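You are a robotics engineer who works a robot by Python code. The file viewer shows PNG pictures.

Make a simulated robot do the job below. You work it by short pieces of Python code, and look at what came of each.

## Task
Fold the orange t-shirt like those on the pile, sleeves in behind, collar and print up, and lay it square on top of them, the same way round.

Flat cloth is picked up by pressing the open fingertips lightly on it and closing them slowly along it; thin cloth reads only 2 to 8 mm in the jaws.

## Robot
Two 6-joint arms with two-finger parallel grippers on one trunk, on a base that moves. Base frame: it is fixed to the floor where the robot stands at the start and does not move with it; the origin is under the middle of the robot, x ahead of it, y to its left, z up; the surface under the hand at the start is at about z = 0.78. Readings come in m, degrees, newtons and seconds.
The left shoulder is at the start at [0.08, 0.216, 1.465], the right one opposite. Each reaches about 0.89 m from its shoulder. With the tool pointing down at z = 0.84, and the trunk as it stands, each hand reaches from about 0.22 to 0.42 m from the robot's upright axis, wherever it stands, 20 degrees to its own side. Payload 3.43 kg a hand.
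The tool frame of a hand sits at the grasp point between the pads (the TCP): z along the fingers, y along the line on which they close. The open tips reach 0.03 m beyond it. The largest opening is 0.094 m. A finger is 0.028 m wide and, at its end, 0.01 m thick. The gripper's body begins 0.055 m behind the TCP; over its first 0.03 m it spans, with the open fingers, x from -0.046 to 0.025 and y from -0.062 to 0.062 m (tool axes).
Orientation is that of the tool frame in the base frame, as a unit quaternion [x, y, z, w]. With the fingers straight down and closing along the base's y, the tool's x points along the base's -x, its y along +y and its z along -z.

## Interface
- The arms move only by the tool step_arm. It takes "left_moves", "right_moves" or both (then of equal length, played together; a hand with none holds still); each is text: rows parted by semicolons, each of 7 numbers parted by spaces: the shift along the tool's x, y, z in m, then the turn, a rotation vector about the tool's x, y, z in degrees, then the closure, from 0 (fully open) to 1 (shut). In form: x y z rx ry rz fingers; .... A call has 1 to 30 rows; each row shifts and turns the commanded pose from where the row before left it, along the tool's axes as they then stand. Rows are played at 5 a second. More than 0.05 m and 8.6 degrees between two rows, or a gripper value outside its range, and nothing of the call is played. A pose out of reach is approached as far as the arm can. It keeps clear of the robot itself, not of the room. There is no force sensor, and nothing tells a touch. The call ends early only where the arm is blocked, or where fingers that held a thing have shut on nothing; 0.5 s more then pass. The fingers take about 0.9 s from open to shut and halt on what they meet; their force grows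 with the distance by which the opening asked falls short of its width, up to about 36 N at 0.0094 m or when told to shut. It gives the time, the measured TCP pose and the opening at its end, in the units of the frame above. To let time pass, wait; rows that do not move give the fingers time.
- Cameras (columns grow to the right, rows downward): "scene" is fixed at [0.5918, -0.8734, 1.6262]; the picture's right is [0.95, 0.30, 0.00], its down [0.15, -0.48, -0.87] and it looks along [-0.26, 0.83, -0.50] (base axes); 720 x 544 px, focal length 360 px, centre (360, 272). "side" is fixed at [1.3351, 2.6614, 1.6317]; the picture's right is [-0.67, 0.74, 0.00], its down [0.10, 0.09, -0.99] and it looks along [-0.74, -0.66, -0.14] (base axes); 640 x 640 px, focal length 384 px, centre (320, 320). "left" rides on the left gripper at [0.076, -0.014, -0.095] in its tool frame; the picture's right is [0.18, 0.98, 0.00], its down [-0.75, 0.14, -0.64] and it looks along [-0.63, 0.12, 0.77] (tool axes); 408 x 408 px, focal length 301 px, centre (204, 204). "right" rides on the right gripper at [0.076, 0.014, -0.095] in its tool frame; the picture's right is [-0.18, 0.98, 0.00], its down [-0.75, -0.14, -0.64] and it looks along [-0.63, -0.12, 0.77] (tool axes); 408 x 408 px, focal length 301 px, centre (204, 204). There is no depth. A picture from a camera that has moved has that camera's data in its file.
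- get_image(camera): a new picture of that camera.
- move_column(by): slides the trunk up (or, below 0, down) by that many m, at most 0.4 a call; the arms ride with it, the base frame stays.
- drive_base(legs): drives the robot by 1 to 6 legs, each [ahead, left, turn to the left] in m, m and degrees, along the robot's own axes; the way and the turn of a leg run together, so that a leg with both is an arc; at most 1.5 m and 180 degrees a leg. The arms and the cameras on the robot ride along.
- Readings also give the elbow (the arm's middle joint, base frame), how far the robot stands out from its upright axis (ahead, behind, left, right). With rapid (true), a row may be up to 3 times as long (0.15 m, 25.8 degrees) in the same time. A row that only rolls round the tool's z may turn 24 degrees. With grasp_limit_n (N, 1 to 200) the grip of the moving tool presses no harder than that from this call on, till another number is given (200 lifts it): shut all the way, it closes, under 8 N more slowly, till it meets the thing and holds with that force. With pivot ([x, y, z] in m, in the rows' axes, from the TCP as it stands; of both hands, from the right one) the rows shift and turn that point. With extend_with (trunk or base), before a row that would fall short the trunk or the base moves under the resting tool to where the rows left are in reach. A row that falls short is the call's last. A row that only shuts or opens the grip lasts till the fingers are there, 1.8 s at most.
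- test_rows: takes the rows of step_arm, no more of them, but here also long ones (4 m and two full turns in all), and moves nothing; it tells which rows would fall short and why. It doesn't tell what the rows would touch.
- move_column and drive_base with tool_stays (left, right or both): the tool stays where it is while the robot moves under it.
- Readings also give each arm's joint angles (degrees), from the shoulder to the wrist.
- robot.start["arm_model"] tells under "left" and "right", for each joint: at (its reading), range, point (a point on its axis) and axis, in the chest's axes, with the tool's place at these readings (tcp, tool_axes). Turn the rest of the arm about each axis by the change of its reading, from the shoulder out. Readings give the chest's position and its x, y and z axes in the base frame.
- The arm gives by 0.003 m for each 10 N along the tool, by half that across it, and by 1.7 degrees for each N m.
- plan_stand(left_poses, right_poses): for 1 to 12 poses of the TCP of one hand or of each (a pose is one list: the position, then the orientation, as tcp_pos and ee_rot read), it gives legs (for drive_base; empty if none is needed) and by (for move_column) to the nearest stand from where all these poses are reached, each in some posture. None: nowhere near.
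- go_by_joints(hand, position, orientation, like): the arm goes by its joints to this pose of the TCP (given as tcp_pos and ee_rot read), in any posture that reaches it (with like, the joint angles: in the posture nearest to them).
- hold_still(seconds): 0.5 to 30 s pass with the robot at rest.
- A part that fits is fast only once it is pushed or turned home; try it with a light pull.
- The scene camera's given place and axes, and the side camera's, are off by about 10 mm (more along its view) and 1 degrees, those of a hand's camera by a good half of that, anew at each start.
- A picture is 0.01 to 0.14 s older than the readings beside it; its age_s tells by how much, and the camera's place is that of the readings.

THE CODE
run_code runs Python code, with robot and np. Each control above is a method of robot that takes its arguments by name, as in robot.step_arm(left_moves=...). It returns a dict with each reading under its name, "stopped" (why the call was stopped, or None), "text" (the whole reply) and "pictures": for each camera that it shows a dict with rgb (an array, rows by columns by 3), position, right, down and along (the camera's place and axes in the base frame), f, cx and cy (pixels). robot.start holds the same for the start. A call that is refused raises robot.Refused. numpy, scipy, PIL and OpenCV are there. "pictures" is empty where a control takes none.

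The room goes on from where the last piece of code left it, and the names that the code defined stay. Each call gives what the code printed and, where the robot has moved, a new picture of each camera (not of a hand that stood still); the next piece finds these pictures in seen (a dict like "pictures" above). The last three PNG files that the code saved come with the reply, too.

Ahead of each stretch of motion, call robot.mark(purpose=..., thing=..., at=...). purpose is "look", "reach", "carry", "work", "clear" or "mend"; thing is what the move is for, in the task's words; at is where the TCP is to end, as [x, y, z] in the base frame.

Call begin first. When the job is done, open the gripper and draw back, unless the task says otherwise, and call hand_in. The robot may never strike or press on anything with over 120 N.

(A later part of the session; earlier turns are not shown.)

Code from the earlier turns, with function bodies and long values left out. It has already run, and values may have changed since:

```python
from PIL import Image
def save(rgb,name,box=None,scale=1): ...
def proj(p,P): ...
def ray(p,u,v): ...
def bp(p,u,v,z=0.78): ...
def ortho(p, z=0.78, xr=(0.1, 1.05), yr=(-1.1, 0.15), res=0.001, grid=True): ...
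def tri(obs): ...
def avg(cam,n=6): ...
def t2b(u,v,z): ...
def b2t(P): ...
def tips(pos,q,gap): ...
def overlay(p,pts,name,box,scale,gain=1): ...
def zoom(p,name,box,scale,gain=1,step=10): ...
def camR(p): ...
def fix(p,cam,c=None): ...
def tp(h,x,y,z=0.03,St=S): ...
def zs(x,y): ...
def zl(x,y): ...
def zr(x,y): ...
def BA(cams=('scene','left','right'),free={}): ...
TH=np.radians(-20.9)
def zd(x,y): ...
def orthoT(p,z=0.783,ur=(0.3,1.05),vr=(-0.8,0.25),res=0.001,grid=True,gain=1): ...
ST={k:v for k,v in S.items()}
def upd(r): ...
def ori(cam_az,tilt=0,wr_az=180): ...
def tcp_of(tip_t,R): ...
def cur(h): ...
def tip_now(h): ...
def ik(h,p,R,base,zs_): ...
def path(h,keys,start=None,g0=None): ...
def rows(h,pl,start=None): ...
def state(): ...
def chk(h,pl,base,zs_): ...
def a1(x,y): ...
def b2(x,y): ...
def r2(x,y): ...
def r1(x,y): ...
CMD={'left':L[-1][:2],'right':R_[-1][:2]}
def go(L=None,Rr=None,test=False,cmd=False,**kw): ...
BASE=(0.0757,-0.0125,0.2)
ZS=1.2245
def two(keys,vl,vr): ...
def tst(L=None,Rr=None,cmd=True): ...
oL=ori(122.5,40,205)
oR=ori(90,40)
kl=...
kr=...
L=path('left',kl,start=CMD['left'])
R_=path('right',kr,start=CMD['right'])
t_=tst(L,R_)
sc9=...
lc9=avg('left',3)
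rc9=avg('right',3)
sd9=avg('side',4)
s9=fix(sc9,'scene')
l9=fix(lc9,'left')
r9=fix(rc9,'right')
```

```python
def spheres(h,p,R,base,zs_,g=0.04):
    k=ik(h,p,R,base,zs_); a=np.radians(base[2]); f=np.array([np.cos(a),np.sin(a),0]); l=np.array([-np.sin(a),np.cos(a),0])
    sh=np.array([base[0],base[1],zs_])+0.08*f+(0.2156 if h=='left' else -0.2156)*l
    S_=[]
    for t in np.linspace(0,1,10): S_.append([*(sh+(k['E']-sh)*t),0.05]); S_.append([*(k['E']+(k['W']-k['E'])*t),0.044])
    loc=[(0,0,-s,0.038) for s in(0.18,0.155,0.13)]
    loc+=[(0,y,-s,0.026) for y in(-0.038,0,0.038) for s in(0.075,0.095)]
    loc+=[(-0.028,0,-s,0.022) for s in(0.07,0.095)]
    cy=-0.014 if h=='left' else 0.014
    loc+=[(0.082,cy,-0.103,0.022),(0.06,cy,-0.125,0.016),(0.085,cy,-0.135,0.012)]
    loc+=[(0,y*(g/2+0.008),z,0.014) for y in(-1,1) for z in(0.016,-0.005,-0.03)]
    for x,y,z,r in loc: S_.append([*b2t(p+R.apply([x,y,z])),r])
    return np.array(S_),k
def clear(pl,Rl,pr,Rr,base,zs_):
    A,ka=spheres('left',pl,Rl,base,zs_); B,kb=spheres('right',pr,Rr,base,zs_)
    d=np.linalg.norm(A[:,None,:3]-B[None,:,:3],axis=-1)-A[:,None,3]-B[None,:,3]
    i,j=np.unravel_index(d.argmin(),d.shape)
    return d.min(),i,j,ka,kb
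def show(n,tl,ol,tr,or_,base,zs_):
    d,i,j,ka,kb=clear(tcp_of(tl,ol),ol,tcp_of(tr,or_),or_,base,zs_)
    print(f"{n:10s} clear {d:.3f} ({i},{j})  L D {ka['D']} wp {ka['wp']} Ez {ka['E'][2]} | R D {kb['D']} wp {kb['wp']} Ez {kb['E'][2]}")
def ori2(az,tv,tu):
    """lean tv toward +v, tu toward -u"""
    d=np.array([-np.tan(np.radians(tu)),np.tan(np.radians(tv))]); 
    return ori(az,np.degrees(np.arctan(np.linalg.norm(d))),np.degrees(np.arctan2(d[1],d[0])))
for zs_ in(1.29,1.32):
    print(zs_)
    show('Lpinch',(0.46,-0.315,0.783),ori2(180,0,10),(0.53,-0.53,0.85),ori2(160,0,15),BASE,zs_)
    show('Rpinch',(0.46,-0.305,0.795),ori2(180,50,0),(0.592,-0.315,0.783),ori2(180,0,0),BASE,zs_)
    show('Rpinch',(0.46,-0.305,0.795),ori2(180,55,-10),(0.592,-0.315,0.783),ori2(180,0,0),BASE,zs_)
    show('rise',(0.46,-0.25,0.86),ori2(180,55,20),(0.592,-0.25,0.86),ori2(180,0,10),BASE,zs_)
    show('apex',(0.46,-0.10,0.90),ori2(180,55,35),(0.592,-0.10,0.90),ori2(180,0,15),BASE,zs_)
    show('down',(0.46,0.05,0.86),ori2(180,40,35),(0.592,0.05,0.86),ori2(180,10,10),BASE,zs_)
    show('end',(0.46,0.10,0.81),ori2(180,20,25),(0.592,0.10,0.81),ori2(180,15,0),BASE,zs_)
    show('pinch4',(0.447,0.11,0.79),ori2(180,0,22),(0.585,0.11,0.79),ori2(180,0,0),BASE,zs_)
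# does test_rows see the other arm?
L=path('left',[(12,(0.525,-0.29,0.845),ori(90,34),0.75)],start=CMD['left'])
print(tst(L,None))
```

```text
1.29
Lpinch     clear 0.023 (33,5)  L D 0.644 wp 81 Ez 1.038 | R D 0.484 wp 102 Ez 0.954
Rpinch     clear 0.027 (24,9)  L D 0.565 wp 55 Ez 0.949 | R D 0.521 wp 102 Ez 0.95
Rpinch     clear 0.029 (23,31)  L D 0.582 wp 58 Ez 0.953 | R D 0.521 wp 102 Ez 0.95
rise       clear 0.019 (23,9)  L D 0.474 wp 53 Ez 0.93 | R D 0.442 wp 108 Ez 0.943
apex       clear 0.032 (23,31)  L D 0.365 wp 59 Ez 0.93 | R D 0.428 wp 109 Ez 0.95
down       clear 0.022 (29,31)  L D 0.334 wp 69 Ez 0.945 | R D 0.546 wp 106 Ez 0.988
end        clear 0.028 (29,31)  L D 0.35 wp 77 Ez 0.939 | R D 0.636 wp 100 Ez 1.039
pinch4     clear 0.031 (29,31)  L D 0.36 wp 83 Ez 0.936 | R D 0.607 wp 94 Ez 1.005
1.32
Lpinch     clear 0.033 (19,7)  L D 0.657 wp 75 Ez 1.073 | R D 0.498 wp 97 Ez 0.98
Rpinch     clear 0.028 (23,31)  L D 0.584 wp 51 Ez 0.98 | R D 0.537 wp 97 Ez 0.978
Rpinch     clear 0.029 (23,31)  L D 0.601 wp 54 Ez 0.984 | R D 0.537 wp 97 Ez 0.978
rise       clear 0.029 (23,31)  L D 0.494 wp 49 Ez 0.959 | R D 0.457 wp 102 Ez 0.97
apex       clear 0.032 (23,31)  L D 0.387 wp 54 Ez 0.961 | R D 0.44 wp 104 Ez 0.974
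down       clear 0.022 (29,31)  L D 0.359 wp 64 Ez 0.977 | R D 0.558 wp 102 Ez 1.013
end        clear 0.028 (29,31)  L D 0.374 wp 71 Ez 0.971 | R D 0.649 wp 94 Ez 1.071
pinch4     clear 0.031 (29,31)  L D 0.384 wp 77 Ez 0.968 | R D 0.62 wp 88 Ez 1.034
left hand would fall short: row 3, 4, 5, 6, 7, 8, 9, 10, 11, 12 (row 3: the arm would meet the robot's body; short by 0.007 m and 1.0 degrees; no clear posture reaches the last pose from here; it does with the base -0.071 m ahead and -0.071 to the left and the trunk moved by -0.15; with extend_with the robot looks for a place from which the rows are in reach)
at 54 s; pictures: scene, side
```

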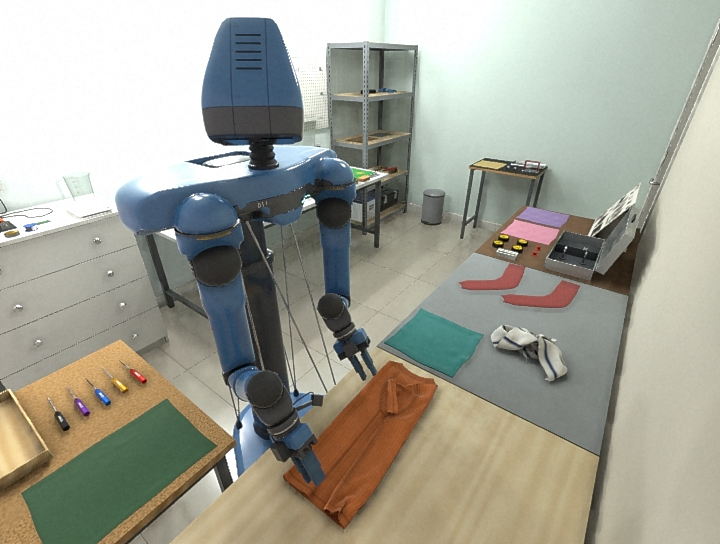

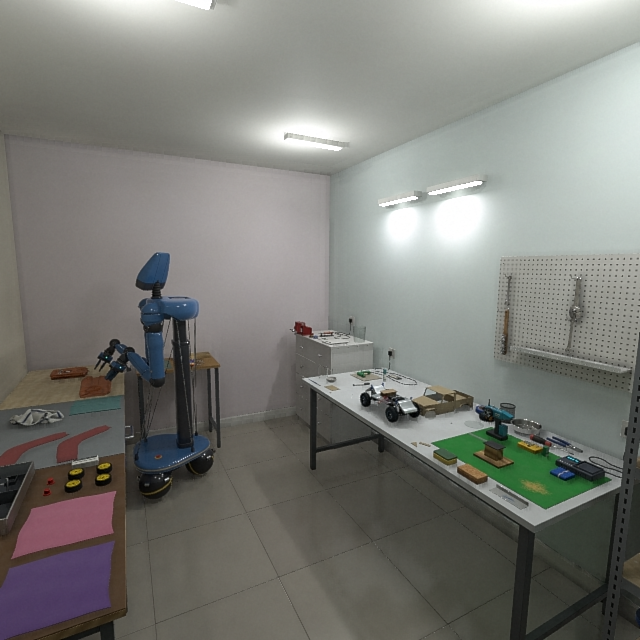

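```python
for i in range(5): 
    d,a,b,ka,kb=clear(*L[i][:2],*CMD['right'],BASE,ZS); print(i+1,round(d,3),a,b,ka)
R_=path('right',[(4,(0.60,-0.42,0.845),ori(110,25),0.75),(8,(0.60,-0.55,0.845),ori(150,15),0.75)],start=CMD['right'])
print(tst(L,R_))
L2=path('left',[(4,(0.50,-0.08,0.81),ori(150,15),0.75),(8,(0.46,-0.315,0.79),ori(180,5),0.75)],start=CMD['left'])
print(tst(L2,R_))
print([round(clear(*a[:2],*b[:2],BASE,ZS)[0],3) for a,b in zip(L2,R_)])
```

```text
1 0.156 29 31 {'D': np.float64(0.332), 'fore': 32, 'wp': 97, 'E': array([0.155, 0.203, 0.86 ]), 'W': array([ 0.308, -0.019,  1.031])}
2 0.131 29 31 {'D': np.float64(0.352), 'fore': 32, 'wp': 98, 'E': array([0.168, 0.183, 0.861]), 'W': array([ 0.316, -0.043,  1.032])}
3 0.106 29 31 {'D': np.float64(0.373), 'fore': 32, 'wp': 98, 'E': array([0.18 , 0.162, 0.863]), 'W': array([ 0.324, -0.068,  1.033])}
4 0.081 29 31 {'D': np.float64(0.394), 'fore': 31, 'wp': 98, 'E': array([0.192, 0.142, 0.867]), 'W': array([ 0.332, -0.092,  1.034])}
5 0.056 29 31 {'D': np.float64(0.415), 'fore': 30, 'wp': 98, 'E': array([0.202, 0.122, 0.872]), 'W': array([ 0.339, -0.117,  1.035])}
left hand would fall short: row 3, 4, 5, 6, 7, 8, 9, 10, 11, 12 (row 3: the arm would meet the robot's body; short by 0.007 m and 1.0 degrees; no clear posture reaches the last pose from here; it does with the base -0.071 m ahead and -0.071 to the left and the trunk moved by -0.15; with extend_with the robot looks for a place from which the rows are in reach)
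left hand would fall short: row 11, 12 (row 11: the arm would meet the robot's body; short by 0.03 m and 3.0 degrees; no clear posture reaches the last pose from here; it does with the base 0.0 m ahead and -0.1 to the left and the trunk moved by 0.15; with extend_with the robot looks for a place from which the rows are in reach)
Traceback (most recent call last):
  File "code39", line 8, in <module>
    print([round(clear(*a[:2],*b[:2],BASE,ZS)[0],3) for a,b in zip(L2,R_)])
                 ~~~~~^^^^^^^^^^^^^^^^^^^^^^^
  File "code38", line 16, in clear
    A,ka=spheres('left',pl,Rl,base,zs_); B,kb=spheres('right',pr,Rr,base,zs_)
         ~~~~~~~^^^^^^^^^^^^^^^^^^^^^^^
  File "code38", line 3, in spheres
    k=ik(h,p,R,base,zs_); a=np.radians(base[2]); f=np.array([np.cos(a),np.sin(a),0]); l=np.array([-np.sin(a),np.cos(a),0])
  File "code9", line 24, in ik
    c=np.clip((L1**2+D**2-L2**2)/(2*L1*D),-1,1); a1=el-np.arccos(c)
                          ~~^^~
TypeError: unsupported operand type(s) for ** or pow(): 'list' and 'int'
at 54 s; pictures: scene, side
```

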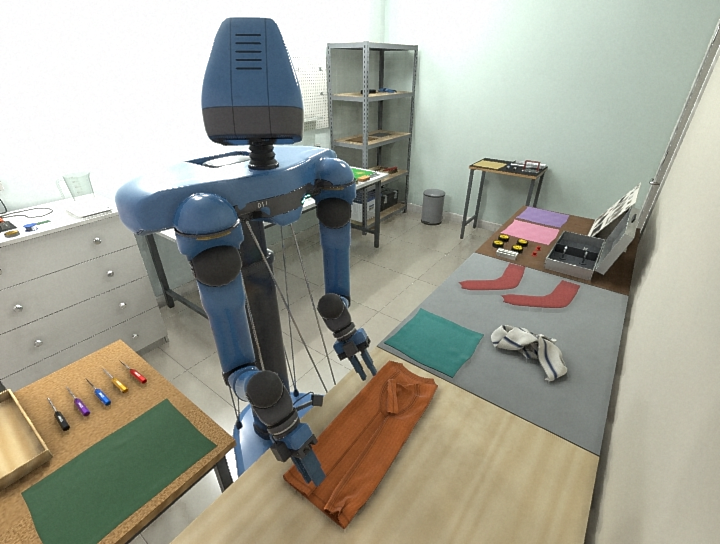

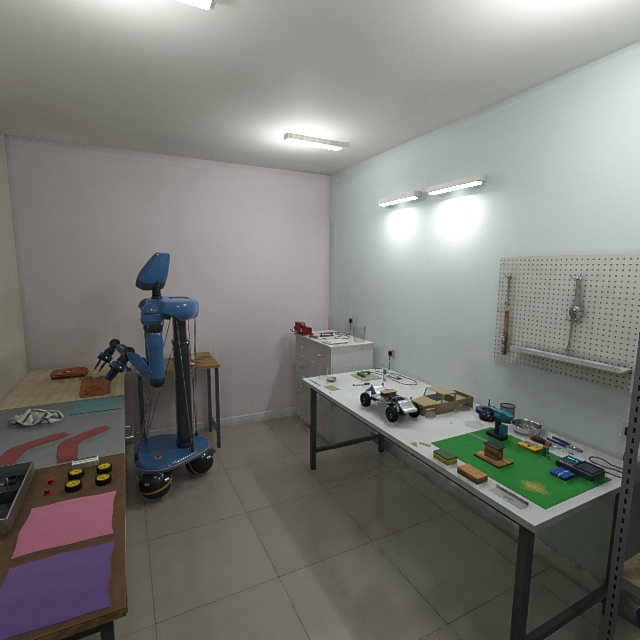

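```python
L1,L2,L3=0.3643,0.3198,0.205
LL=path('left',[(4,(0.50,-0.08,0.81),ori(150,15),0.75),(8,(0.46,-0.315,0.79),ori(180,5),0.75)],start=CMD['left'])
def short(t): return t[:170].replace('\n',' | ')
for name,kr in [('still',None),('away',[(4,(0.60,-0.42,0.845),ori(110,25),0.75),(8,(0.60,-0.55,0.845),ori(150,15),0.75)]),('far away',[(4,(0.60,-0.45,0.845),ori(110,25),0.75),(8,(0.50,-0.68,0.845),ori(110,10,130),0.75)])]:
    RR=None if kr is None else path('right',kr,start=CMD['right'])
    print(name,tst(LL,RR)[:600])
    print([ (round(float(clear(*a[:2],*(CMD['right'] if RR is None else RR[i][:2]),BASE,ZS)[0]),3)) for i,a in enumerate(LL)])
for a in LL: print(ik('left',*a[:2],BASE,ZS))
```

```text
still left hand would fall short: row 8, 9, 10, 11, 12 (row 8: the arm would meet the other arm; short by 0.014 m and 2.0 degrees; no clear posture reaches the last pose from here; it does with the base 0.0 m ahead and -0.1 to the left and the trunk moved by 0.15; with extend_with the robot looks for a place from which the rows are in reach)
[0.158, 0.134, 0.105, 0.079, 0.056, 0.032, 0.012, -0.012, -0.039, -0.041, -0.037, -0.067]
away left hand would fall short: row 11, 12 (row 11: the arm would meet the robot's body; short by 0.03 m and 3.0 degrees; no clear posture reaches the last pose from here; it does with the base 0.0 m ahead and -0.1 to the left and the trunk moved by 0.15; with extend_with the robot looks for a place from which the rows are in reach)
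[0.179, 0.183, 0.179, 0.174, 0.162, 0.149, 0.133, 0.109, 0.081, 0.053, 0.021, -0.011]
far away left hand would fall short: row 11, 12 (row 11: the arm would meet the robot's body; short by 0.03 m and 3.0 degrees; no clear posture reaches the last pose from here; it does with the base 0.0 m ahead and -0.1 to the left and the trunk moved by 0.15; with extend_with the robot looks for a place from which the rows are in reach)
[0.179, 0.183, 0.187, 0.186, 0.172, 0.159, 0.147, 0.13, 0.11, 0.088, 0.066, 0.043]
{'D': np.float64(0.346), 'fore': 33, 'wp': 100, 'E': array([0.167, 0.189, 0.861]), 'W': array([ 0.339, -0.018,  1.033])}
{'D': np.float64(0.38), 'fore': 32, 'wp': 103, 'E': array([0.194, 0.161, 0.865]), 'W': array([ 0.377, -0.039,  1.034])}
{'D': np.float64(0.414), 'fore': 31, 'wp': 106, 'E': array([0.22 , 0.137, 0.872]), 'W': array([ 0.412, -0.06 ,  1.035])}
{'D': np.float64(0.443), 'fore': 29, 'wp': 108, 'E': array([0.241, 0.117, 0.881]), 'W': array([ 0.439, -0.08 ,  1.037])}
{'D': np.float64(0.464), 'fore': 27, 'wp': 108, 'E': array([0.25 , 0.102, 0.888]), 'W': array([ 0.444, -0.105,  1.034])}
{'D': np.float64(0.485), 'fore': 25, 'wp': 107, 'E': array([0.258, 0.086, 0.895]), 'W': array([ 0.448, -0.132,  1.032])}
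{'D': np.float64(0.508), 'fore': 23, 'wp': 106, 'E': array([0.265, 0.069, 0.905]), 'W': array([ 0.452, -0.159,  1.029])}
{'D': np.float64(0.531), 'fore': 20, 'wp': 105, 'E': array([0.272, 0.05 , 0.915]), 'W': array([ 0.454, -0.188,  1.027])}
{'D': np.float64(0.554), 'fore': 18, 'wp': 103, 'E': array([0.278, 0.03 , 0.928]), 'W': array([ 0.455, -0.218,  1.026])}
{'D': np.float64(0.577), 'fore': 15, 'wp': 101, 'E': array([0.282, 0.01 , 0.944]), 'W': array([ 0.453, -0.249,  1.025])}
{'D': np.float64(0.601), 'fore': 11, 'wp': 98, 'E': array([ 0.286, -0.013,  0.962]), 'W': array([ 0.448, -0.281,  1.024])}
{'D': np.float64(0.624), 'fore': 7, 'wp': 95, 'E': array([ 0.287, -0.037,  0.984]), 'W': array([ 0.44 , -0.315,  1.024])}
at 54 s; pictures: scene, side
```

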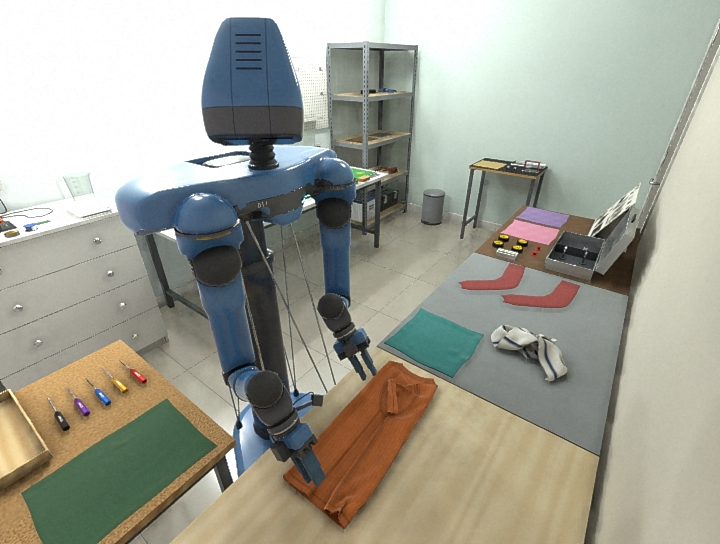

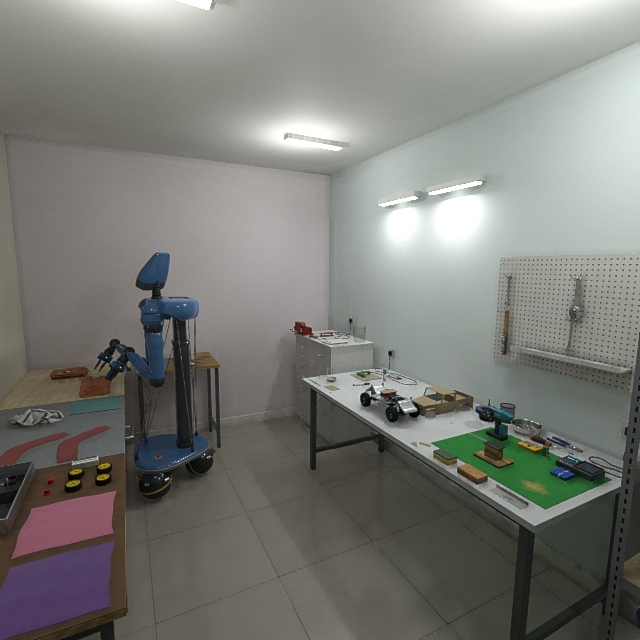

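```python
def yaw1(h,k,base):
    a=np.radians(base[2]); f=np.array([np.cos(a),np.sin(a)]); l=np.array([-np.sin(a),np.cos(a)])
    sh=np.array(base[:2])+0.08*f+(0.2156 if h=='left' else -0.2156)*l; d=k['W'][:2]-sh
    return round(float(np.degrees(np.arctan2(d@l,d@f))))
def show(n,tl,ol,tr,or_,base,zs_):
    d,i,j,ka,kb=clear(tcp_of(tl,ol),ol,tcp_of(tr,or_),or_,base,zs_)
    print(f"{n:8s} clear {d:.3f} ({i},{j})  L D {ka['D']} wp {ka['wp']} yaw {yaw1('left',ka,base)} E {ka['E']} | R D {kb['D']} wp {kb['wp']} yaw {yaw1('right',kb,base)} E {kb['E']}")
for B,zs_ in(((0.0757,-0.0125,-10),1.295),):
    show('brush0',(0.55,0.02,0.798),ori(122),(0.53,-0.53,0.85),ori2(160,0,10),B,zs_)
    show('brush1',(0.47,-0.03,0.798),ori(122),(0.53,-0.53,0.85),ori2(160,0,10),B,zs_)
    show('Lpinch',(0.46,-0.315,0.783),ori2(180,0,0),(0.53,-0.55,0.85),ori2(160,0,10),B,zs_)
    show('Rpinch',(0.46,-0.305,0.795),ori2(180,50,0),(0.592,-0.315,0.783),ori2(180,0,0),B,zs_)
    show('rise',(0.46,-0.25,0.86),ori2(180,55,15),(0.592,-0.25,0.86),ori2(180,0,8),B,zs_)
    show('apex',(0.46,-0.10,0.90),ori2(180,55,35),(0.592,-0.10,0.90),ori2(180,0,15),B,zs_)
    show('down',(0.46,0.05,0.86),ori2(180,40,35),(0.592,0.05,0.86),ori2(180,5,5),B,zs_)
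    show('end',(0.46,0.10,0.81),ori2(180,15,25),(0.592,0.10,0.81),ori2(180,10,0),B,zs_)
    show('brush',(0.46,0.16,0.80),ori2(180,0,22),(0.592,0.16,0.80),ori2(180,0,0),B,zs_)
    show('pinch4',(0.447,0.11,0.79),ori2(180,0,22),(0.585,0.11,0.79),ori2(180,0,0),B,zs_)
```

```text
brush0   clear 0.331 (2,0)  L D 0.474 wp 107 yaw -15 E [0.272 0.149 0.942] | R D 0.519 wp 102 yaw -28 E [ 0.252 -0.344  0.974]
brush1   clear 0.275 (24,18)  L D 0.439 wp 108 yaw -28 E [0.23  0.156 0.934] | R D 0.519 wp 102 yaw -28 E [ 0.252 -0.344  0.974]
Lpinch   clear 0.055 (33,5)  L D 0.632 wp 88 yaw -52 E [ 0.309 -0.033  1.029] | R D 0.53 wp 101 yaw -30 E [ 0.257 -0.356  0.979]
Rpinch   clear 0.028 (23,31)  L D 0.539 wp 55 yaw -39 E [0.251 0.117 0.942] | R D 0.555 wp 99 yaw 1 E [ 0.28  -0.265  0.97 ]
rise     clear 0.029 (23,31)  L D 0.453 wp 55 yaw -37 E [0.209 0.168 0.932] | R D 0.486 wp 106 yaw 9 E [ 0.267 -0.243  0.963]
apex     clear 0.032 (23,31)  L D 0.342 wp 57 yaw -21 E [0.106 0.237 0.945] | R D 0.468 wp 106 yaw 29 E [ 0.268 -0.188  0.967]
down     clear 0.039 (29,31)  L D 0.318 wp 68 yaw 9 E [0.033 0.189 0.967] | R D 0.586 wp 102 yaw 44 E [ 0.314 -0.105  1.02 ]
end      clear 0.029 (29,31)  L D 0.328 wp 74 yaw 0 E [0.054 0.21  0.959] | R D 0.659 wp 90 yaw 49 E [ 0.343 -0.058  1.074]
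brush    clear 0.026 (29,31)  L D 0.331 wp 79 yaw 2 E [0.062 0.205 0.955] | R D 0.672 wp 79 yaw 50 E [ 0.352 -0.042  1.098]
pinch4   clear 0.031 (29,31)  L D 0.341 wp 79 yaw -14 E [0.072 0.241 0.955] | R D 0.643 wp 87 yaw 47 E [ 0.329 -0.081  1.044]
at 54 s; pictures: none, as the robot has not moved
```

```python
robot.mark(purpose='reach',thing='orange t-shirt, hem',at=list(t2b(0.46,-0.315,0.81)))
r=upd(robot.move_column(by=0.065)); state()
r=upd(robot.drive_base(legs=[[0,0,-10]])); state()
def sync():
    global BASE,ZS
    for h in('left','right'): CMD[h]=cur(h)
    c=b2t(ST['chest position']); BASE=(c[0]+0.003,c[1],ST['robot x, y, heading'][2]-np.degrees(TH)); ZS=c[2]; print(BASE,ZS)
sync()
```

```text
left tip [0.4442 0.0003 0.9093] z [ 0.62 -0.02 -0.79] x [-0.45  0.82 -0.37] gap 0.0234 [-53.9, -9.4, 0.0, 137.7, -29.7, -101.0, -14.4] elbow [0.138 0.224 0.926]
right tip [ 0.525  -0.315   0.9077] z [ 0.56 -0.   -0.83] x [0. 1. 0.] gap 0.0234 [20.6, -7.5, 0.0, 137.7, 11.3, -97.7, 74.5] elbow [ 0.144 -0.222  0.926]
base [ 0.0757 -0.0125] 0.1999999999999993 chest [0.064, -0.0357, 1.2898] out [0.47, 0.41, 0.36, 0.37] stopped None t 55.3
left tip [ 0.4397 -0.0628  0.9094] z [ 0.6  -0.12 -0.79] x [-0.3   0.88 -0.37] gap 0.0234 [-53.9, -9.4, 0.0, 137.8, -29.7, -100.9, -14.4] elbow [0.176 0.21  0.926]
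right tip [ 0.4651 -0.3876  0.9087] z [ 0.55 -0.1  -0.83] x [0.17 0.98 0.  ] gap 0.0234 [20.6, -7.4, 0.0, 137.7, 11.3, -97.8, 74.5] elbow [ 0.106 -0.232  0.926]
base [ 0.0698 -0.0078] -10.0 chest [0.0633, -0.0344, 1.2898] out [0.47, 0.4, 0.35, 0.38] stopped None t 56.5
(np.float64(0.07440693040111626), np.float64(-0.009555118559711147), np.float64(-10.0)) 1.2898
at 56 s; pictures: scene, right, left, side
```

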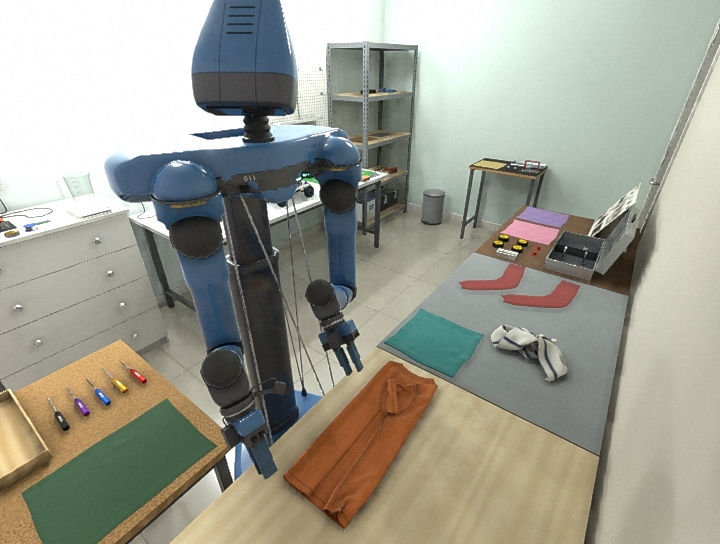

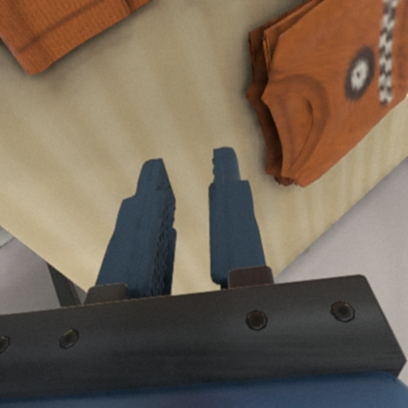

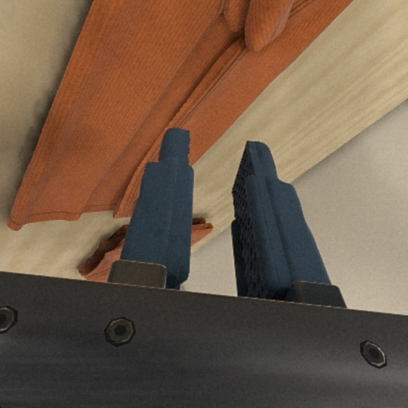

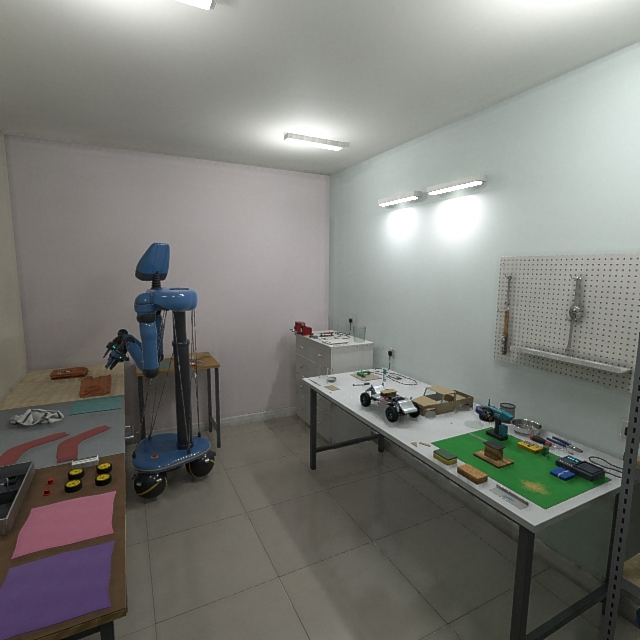

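```python
kl=[(5,(0.525,0.005,0.845),ori(118,14),1.0),(3,(0.548,0.019,0.812),ori(120,0),1.0),(2,(0.547,0.018,0.798),ori(120,0),1.0),(8,(0.478,-0.022,0.798),ori(120,4),1.0),(3,(0.462,-0.06,0.83),ori(135,12),0.8)]
kr=[(10,(0.52,-0.54,0.86),ori(160,12),0.5),(11,(0.52,-0.54,0.86),ori(160,12),0.5)]
L=path('left',kl,start=CMD['left']); R_=path('right',kr,start=CMD['right'])
chk('left',L,BASE,ZS);chk('right',R_,BASE,ZS)
t_=tst(L,R_); print(t_)
if 'short' not in t_:
    robot.mark(purpose='mend',thing='orange t-shirt, curled cuff',at=list(L[-4][0]))
    r=go(L,R_,cmd=True)
    sc10=avg('scene',3)
    Image.fromarray(orthoT(fix(sc10,'scene'),z=0.786,ur=(0.35,0.80),vr=(-0.42,0.22),res=0.0005,gain=1.3)).save('a.png')
    zoom(sc10,'b.png',(270,345,460,540),6,1.5,20)
```

```text
left D 0.323 0.471 wp max 110 elbow zmin 0.926
right D 0.34 0.509 wp max 103 elbow zmin 0.926
left hand would fall short: row 8 (row 8: joint 5 at its end (1 is at the shoulder); short by 0.004 m and 2.0 degrees; another posture of the arm reaches the last pose; with extend_with the robot looks for a place from which the rows are in reach)
at 56 s; pictures: scene, side
```

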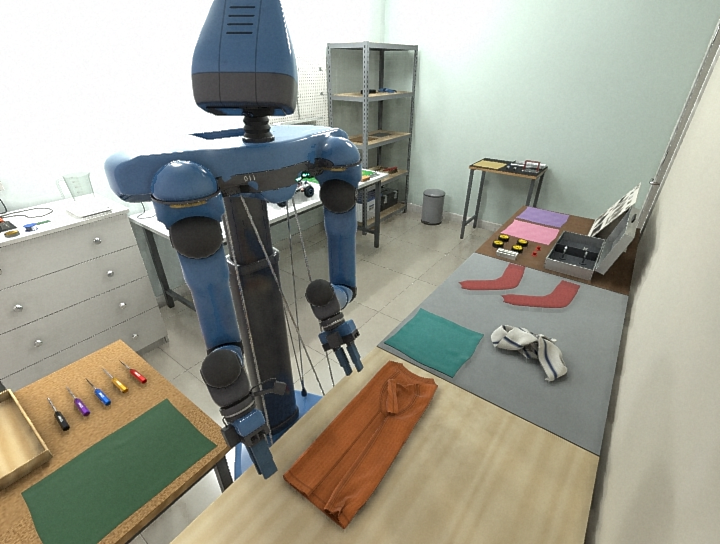

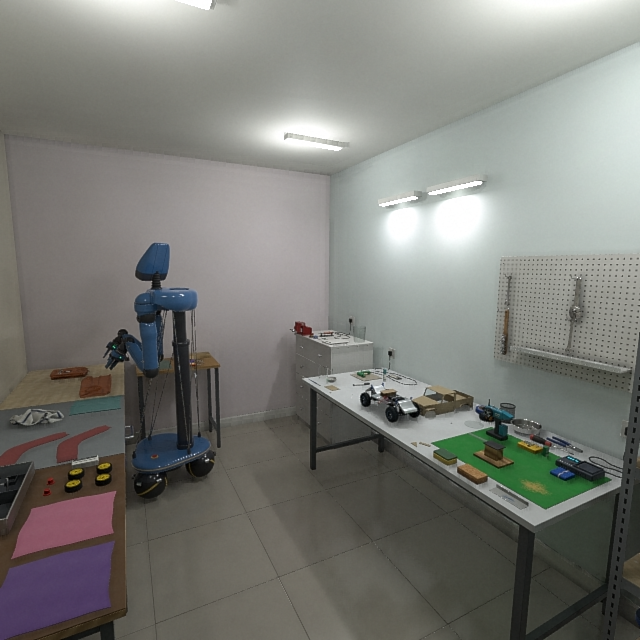

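```python
kl=[(5,(0.525,0.005,0.845),ori(118,20,170),1.0),(3,(0.548,0.019,0.812),ori(120,7,170),1.0),(2,(0.547,0.018,0.7985),ori(120,4,170),1.0),(8,(0.478,-0.022,0.7985),ori(120,6,170),1.0),(3,(0.462,-0.06,0.83),ori(135,16,160),0.8)]
L=path('left',kl,start=CMD['left']); R_=path('right',kr,start=CMD['right'])
t_=tst(L,R_); print(t_)
if 'short' not in t_:
    robot.mark(purpose='mend',thing='orange t-shirt, curled cuff',at=list(L[-4][0]))
    r=go(L,R_,cmd=True)
    sc10=avg('scene',3)
    Image.fromarray(orthoT(fix(sc10,'scene'),z=0.786,ur=(0.35,0.80),vr=(-0.42,0.22),res=0.0005,gain=1.3)).save('a.png')
    zoom(sc10,'b.png',(270,345,460,540),6,1.5,20)
```

```text
every row is in reach
left 21 rows, max step 0.0320 m 6.1 deg
right 21 rows, max step 0.0259 m 8.2 deg
left tip [ 0.4624 -0.0608  0.8297] z [ 0.26 -0.09 -0.96] x [-0.68  0.69 -0.25] gap 0.0189 [-36.9, -2.6, 0.0, 123.1, -7.3, -106.1, -1.3] elbow [0.201 0.174 0.926]
right tip [ 0.5202 -0.5408  0.8596] z [ 0.2  -0.   -0.98] x [-0.92  0.34 -0.19] gap 0.0465 [30.7, 22.5, 0.0, 96.3, 7.9, -109.4, -17.0] elbow [ 0.246 -0.348  0.969]
base [ 0.0698 -0.0079] -10.0 chest [0.0633, -0.0355, 1.2898] out [0.56, 0.4, 0.35, 0.51] stopped None t 61.7
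at 62 s; pictures: scene, right, left, side, a.png, b.png
```

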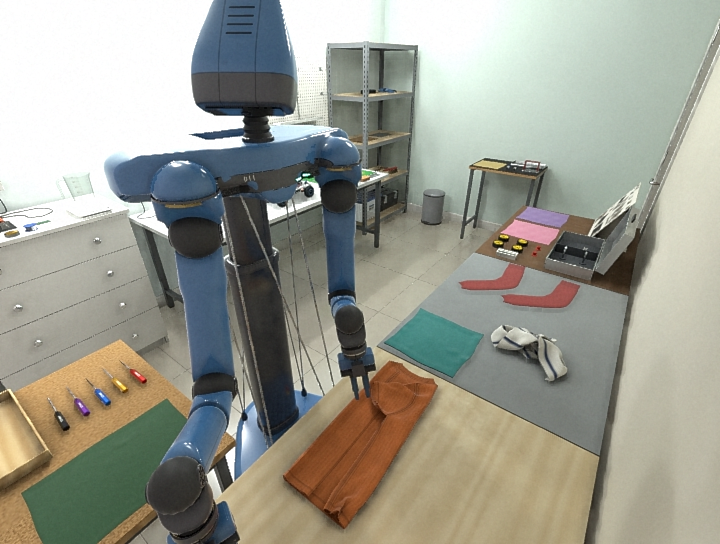

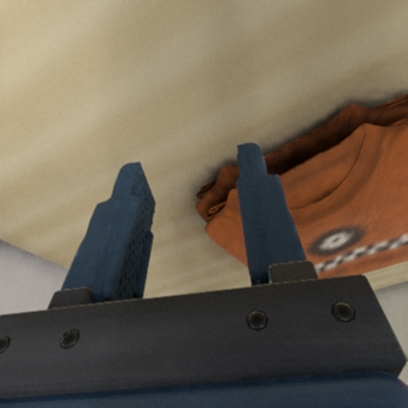

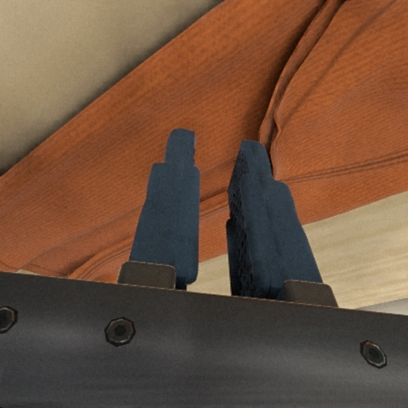

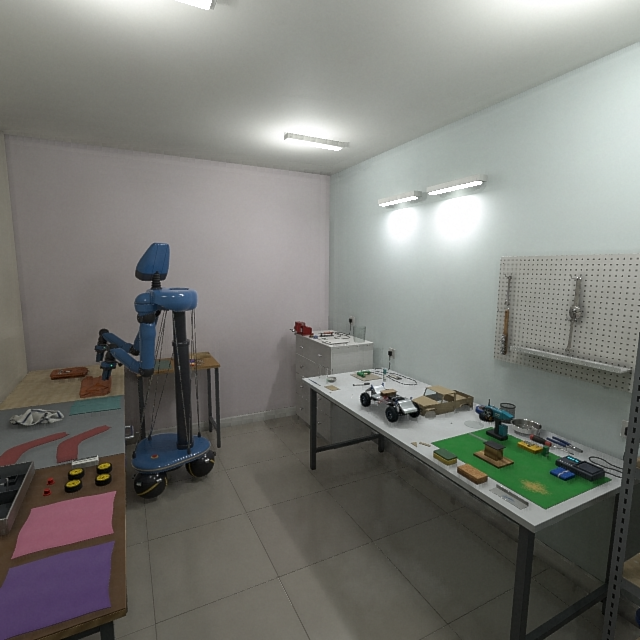

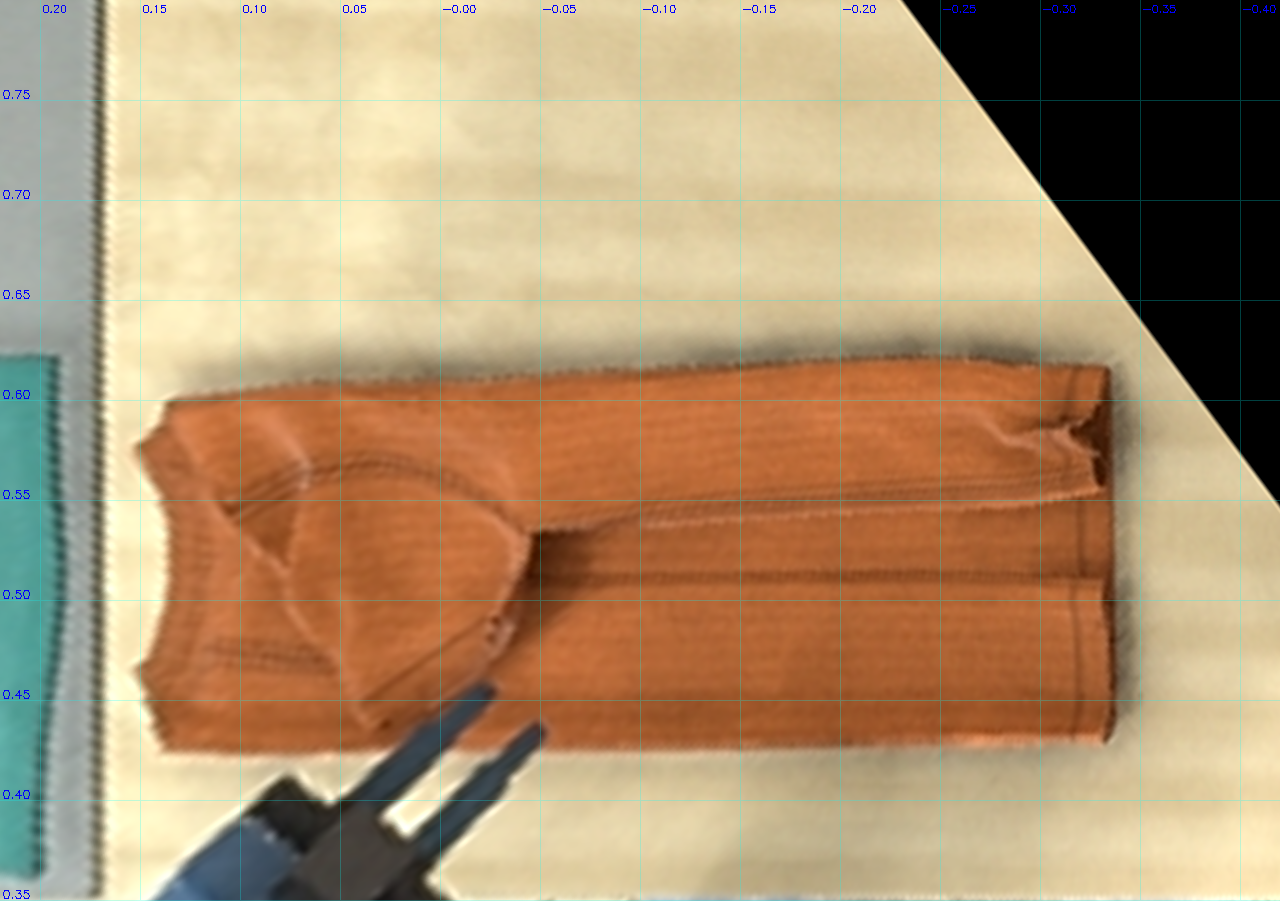

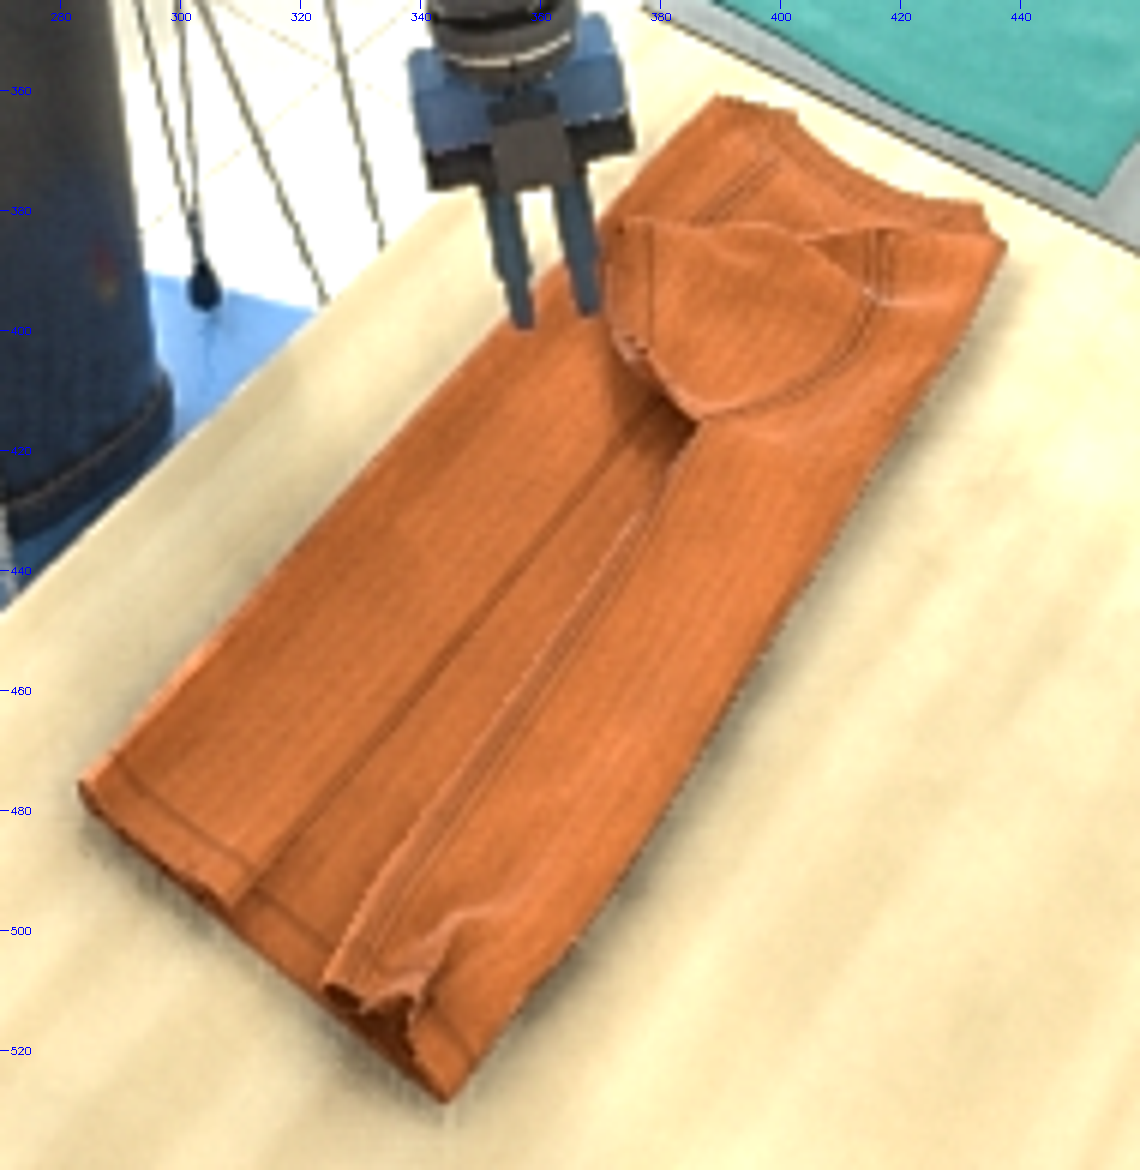

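```python
kl=[(6,(0.461,-0.24,0.82),ori(175,8,130),0.49),(3,(0.460,-0.297,0.80),ori(180),0.49),(4,(0.460,-0.299,0.7805),ori(180),0.49)]
L=path('left',kl,start=CMD['left'])
chk('left',L,BASE,ZS)
t_=tst(L,None); print(t_)
if 'short' not in t_:
    robot.mark(purpose='reach',thing='orange t-shirt, near hem corner',at=list(L[-1][0]))
    r=go(L,None,cmd=True)
```

```text
left D 0.413 0.621 wp max 102 elbow zmin 0.929
every row is in reach
left 13 rows, max step 0.0363 m 6.9 deg
left tip [ 0.4613 -0.3007  0.7845] z [ 0. -0. -1.] x [-1. -0. -0.] gap 0.048 [-51.0, 35.7, 0.0, 61.3, 0.0, -96.8, 60.7] elbow [ 0.305 -0.022  1.017]
right tip [ 0.5198 -0.54    0.8602] z [ 0.21 -0.   -0.98] x [-0.92  0.34 -0.2 ] gap 0.0465 [30.7, 22.5, 0.0, 96.3, 7.9, -109.4, -17.0] elbow [ 0.246 -0.348  0.969]
base [ 0.0698 -0.0078] -10.0 chest [0.0629, -0.0341, 1.29] out [0.56, 0.4, 0.35, 0.51] stopped None t 64.8
at 65 s; pictures: scene, left, side
```

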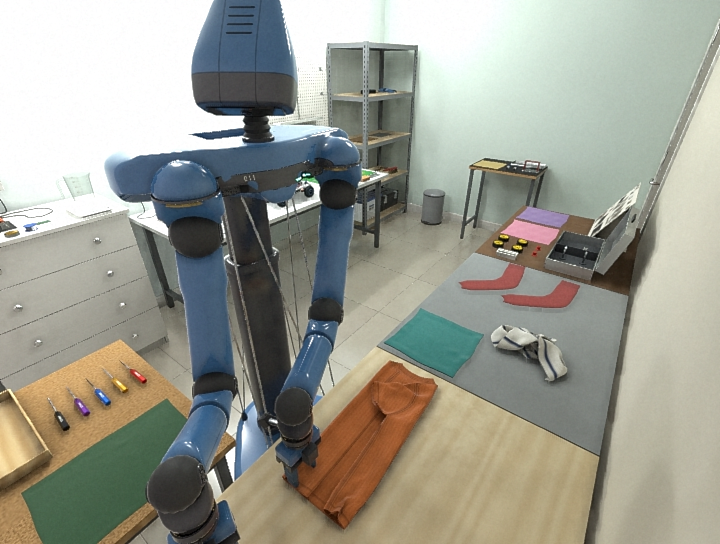

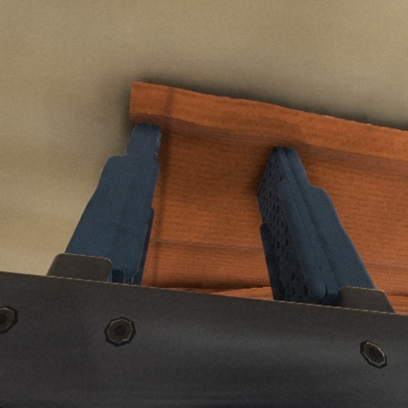

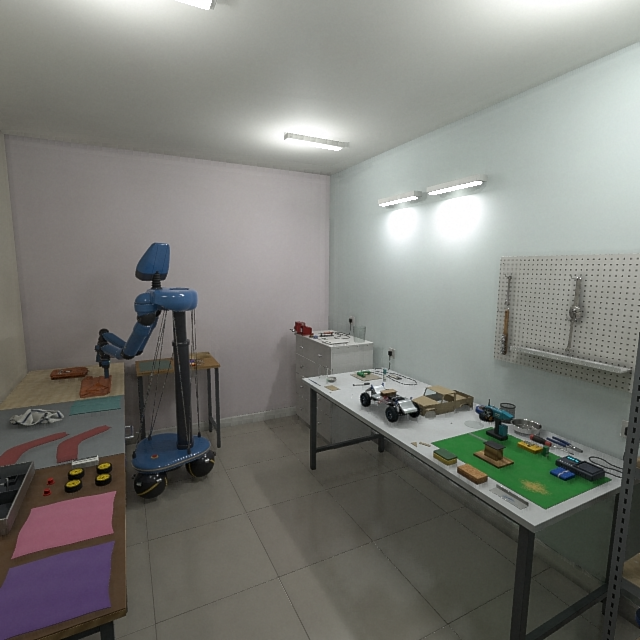

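```python
L=path('left',[(8,(0.460,-0.280,0.7815),ori(180),1.0),(1,(0.460,-0.280,0.7825),ori(180),1.0)],start=CMD['left'])
robot.mark(purpose='reach',thing='orange t-shirt, near hem corner',at=list(L[-1][0]))
r=go(L,None,cmd=True)
sc11=avg('scene',3)
zoom(sc11,'b.png',(260,400,420,544),7,1.5,20)
```

```text
left 9 rows, max step 0.0043 m 0.0 deg
left tip [ 0.4619 -0.2826  0.785 ] z [-0. -0. -1.] x [-1. -0.  0.] gap 0.0078 [-50.0, 32.6, 0.0, 66.9, 0.2, -99.4, 60.0] elbow [ 0.301 -0.006  1.004]
right tip [ 0.52   -0.5407  0.8598] z [ 0.2  -0.   -0.98] x [-0.92  0.34 -0.19] gap 0.0465 [30.7, 22.5, 0.0, 96.3, 7.9, -109.4, -17.0] elbow [ 0.246 -0.348  0.969]
base [ 0.0698 -0.0079] -10.0 chest [0.063, -0.0352, 1.2898] out [0.56, 0.4, 0.35, 0.51] stopped None t 66.9
at 67 s; pictures: scene, left, side, b.png
```

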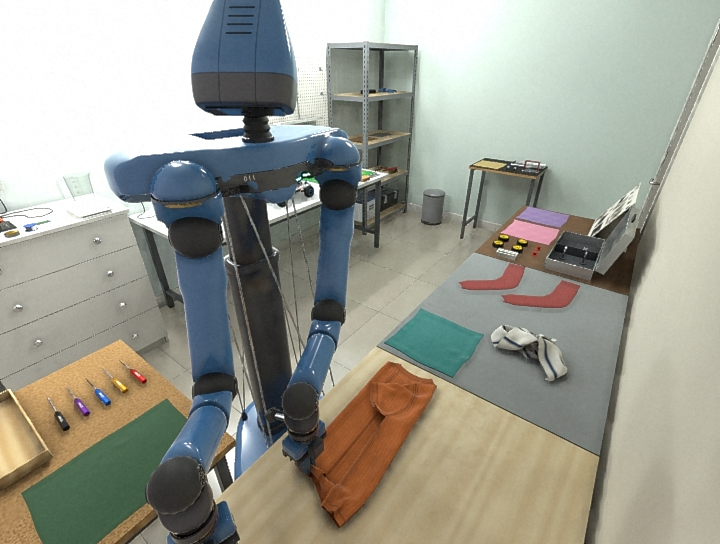

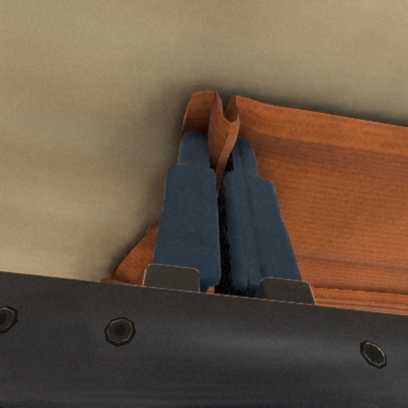

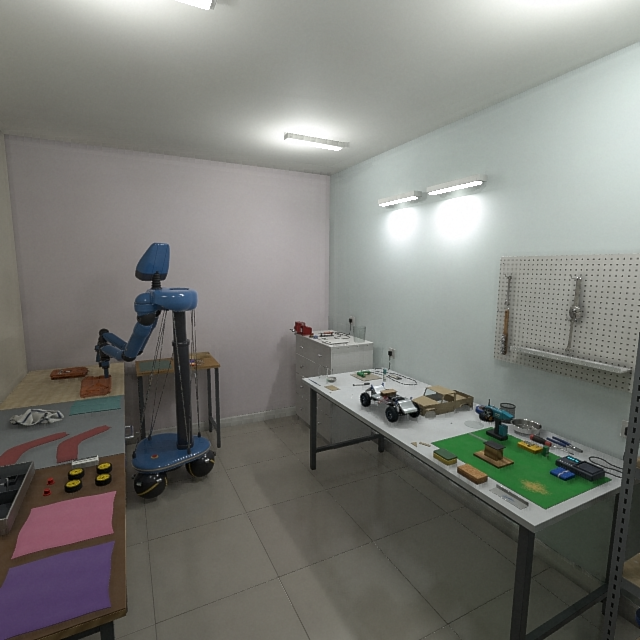

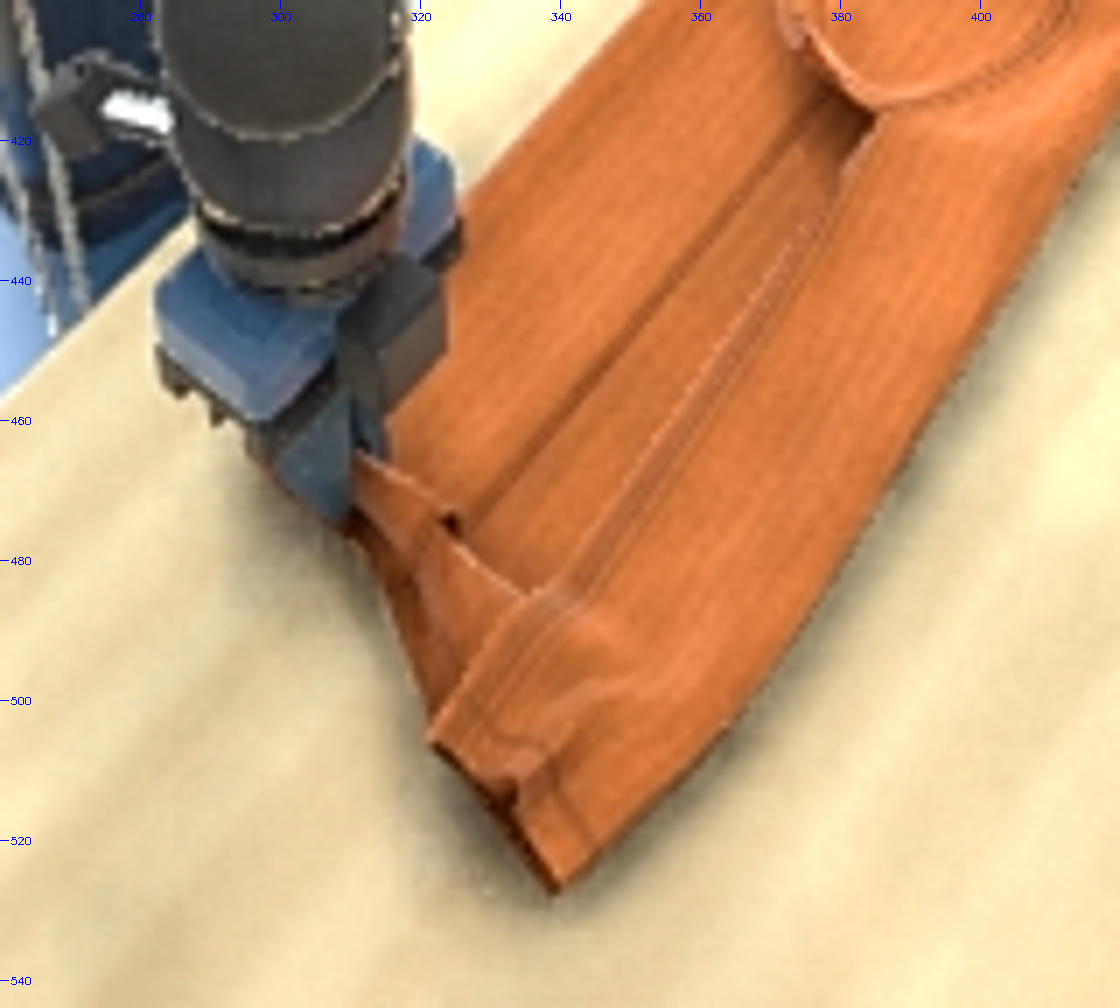

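```python
kl=[(2,(0.461,-0.280,0.795),ori2(180,12,0),1),(5,(0.461,-0.278,0.804),ori2(180,47,0),1),(7,(0.461,-0.278,0.804),ori2(180,47,0),1)]
kr=[(4,(0.56,-0.48,0.858),ori(168,8),0.49),(6,(0.586,-0.33,0.84),ori(180,0),0.49),(4,(0.586,-0.303,0.818),ori(180,0),0.49)]
L=path('left',kl,start=CMD['left']); R_=path('right',kr,start=CMD['right'])
print([round(float(clear(*a[:2],*b[:2],BASE,ZS)[0]),3) for a,b in zip(L,R_)])
chk('left',L,BASE,ZS);chk('right',R_,BASE,ZS)
t_=tst(L,R_); print(t_)
if 'short' not in t_:
    robot.mark(purpose='reach',thing='orange t-shirt, far hem corner',at=list(t2b(0.586,-0.30,0.812)))
    r=go(L,R_,cmd=True)
    rc12=avg('right',2); sc12=avg('scene',3)
    Image.fromarray(orthoT(fix(rc12,'right'),z=0.788,ur=(0.48,0.68),vr=(-0.40,-0.2),res=0.00025,gain=1.6)).save('a.png')
    zoom(sc12,'b.png',(260,400,420,544),7,1.5,20)
```

```text
[0.076, 0.074, 0.076, 0.079, 0.083, 0.084, 0.087, 0.078, 0.07, 0.064, 0.06, 0.054, 0.046, 0.041]
left D 0.516 0.584 wp max 91 elbow zmin 0.935
right D 0.513 0.531 wp max 109 elbow zmin 0.966
every row is in reach
left 14 rows, max step 0.0079 m 7.0 deg
right 14 rows, max step 0.0312 m 2.4 deg
left tip [ 0.4626 -0.2792  0.8033] z [ 0.   -0.73 -0.68] x [-1.  0. -0.] gap 0.0072 [-37.4, 7.9, 0.0, 93.8, 32.5, -67.4, 43.7] elbow [0.245 0.126 0.936]
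right tip [ 0.5861 -0.3038  0.8174] z [-0. -0. -1.] x [-1.  0.  0.] gap 0.0465 [-1.6, 21.7, 0.0, 90.5, -0.2, -112.2, -8.0] elbow [ 0.281 -0.26   0.967]
base [ 0.0698 -0.0079] -10.0 chest [0.0633, -0.0355, 1.2898] out [0.6, 0.4, 0.35, 0.38] stopped None t 70.1
at 70 s; pictures: scene, right, left, side, a.png, b.png
```

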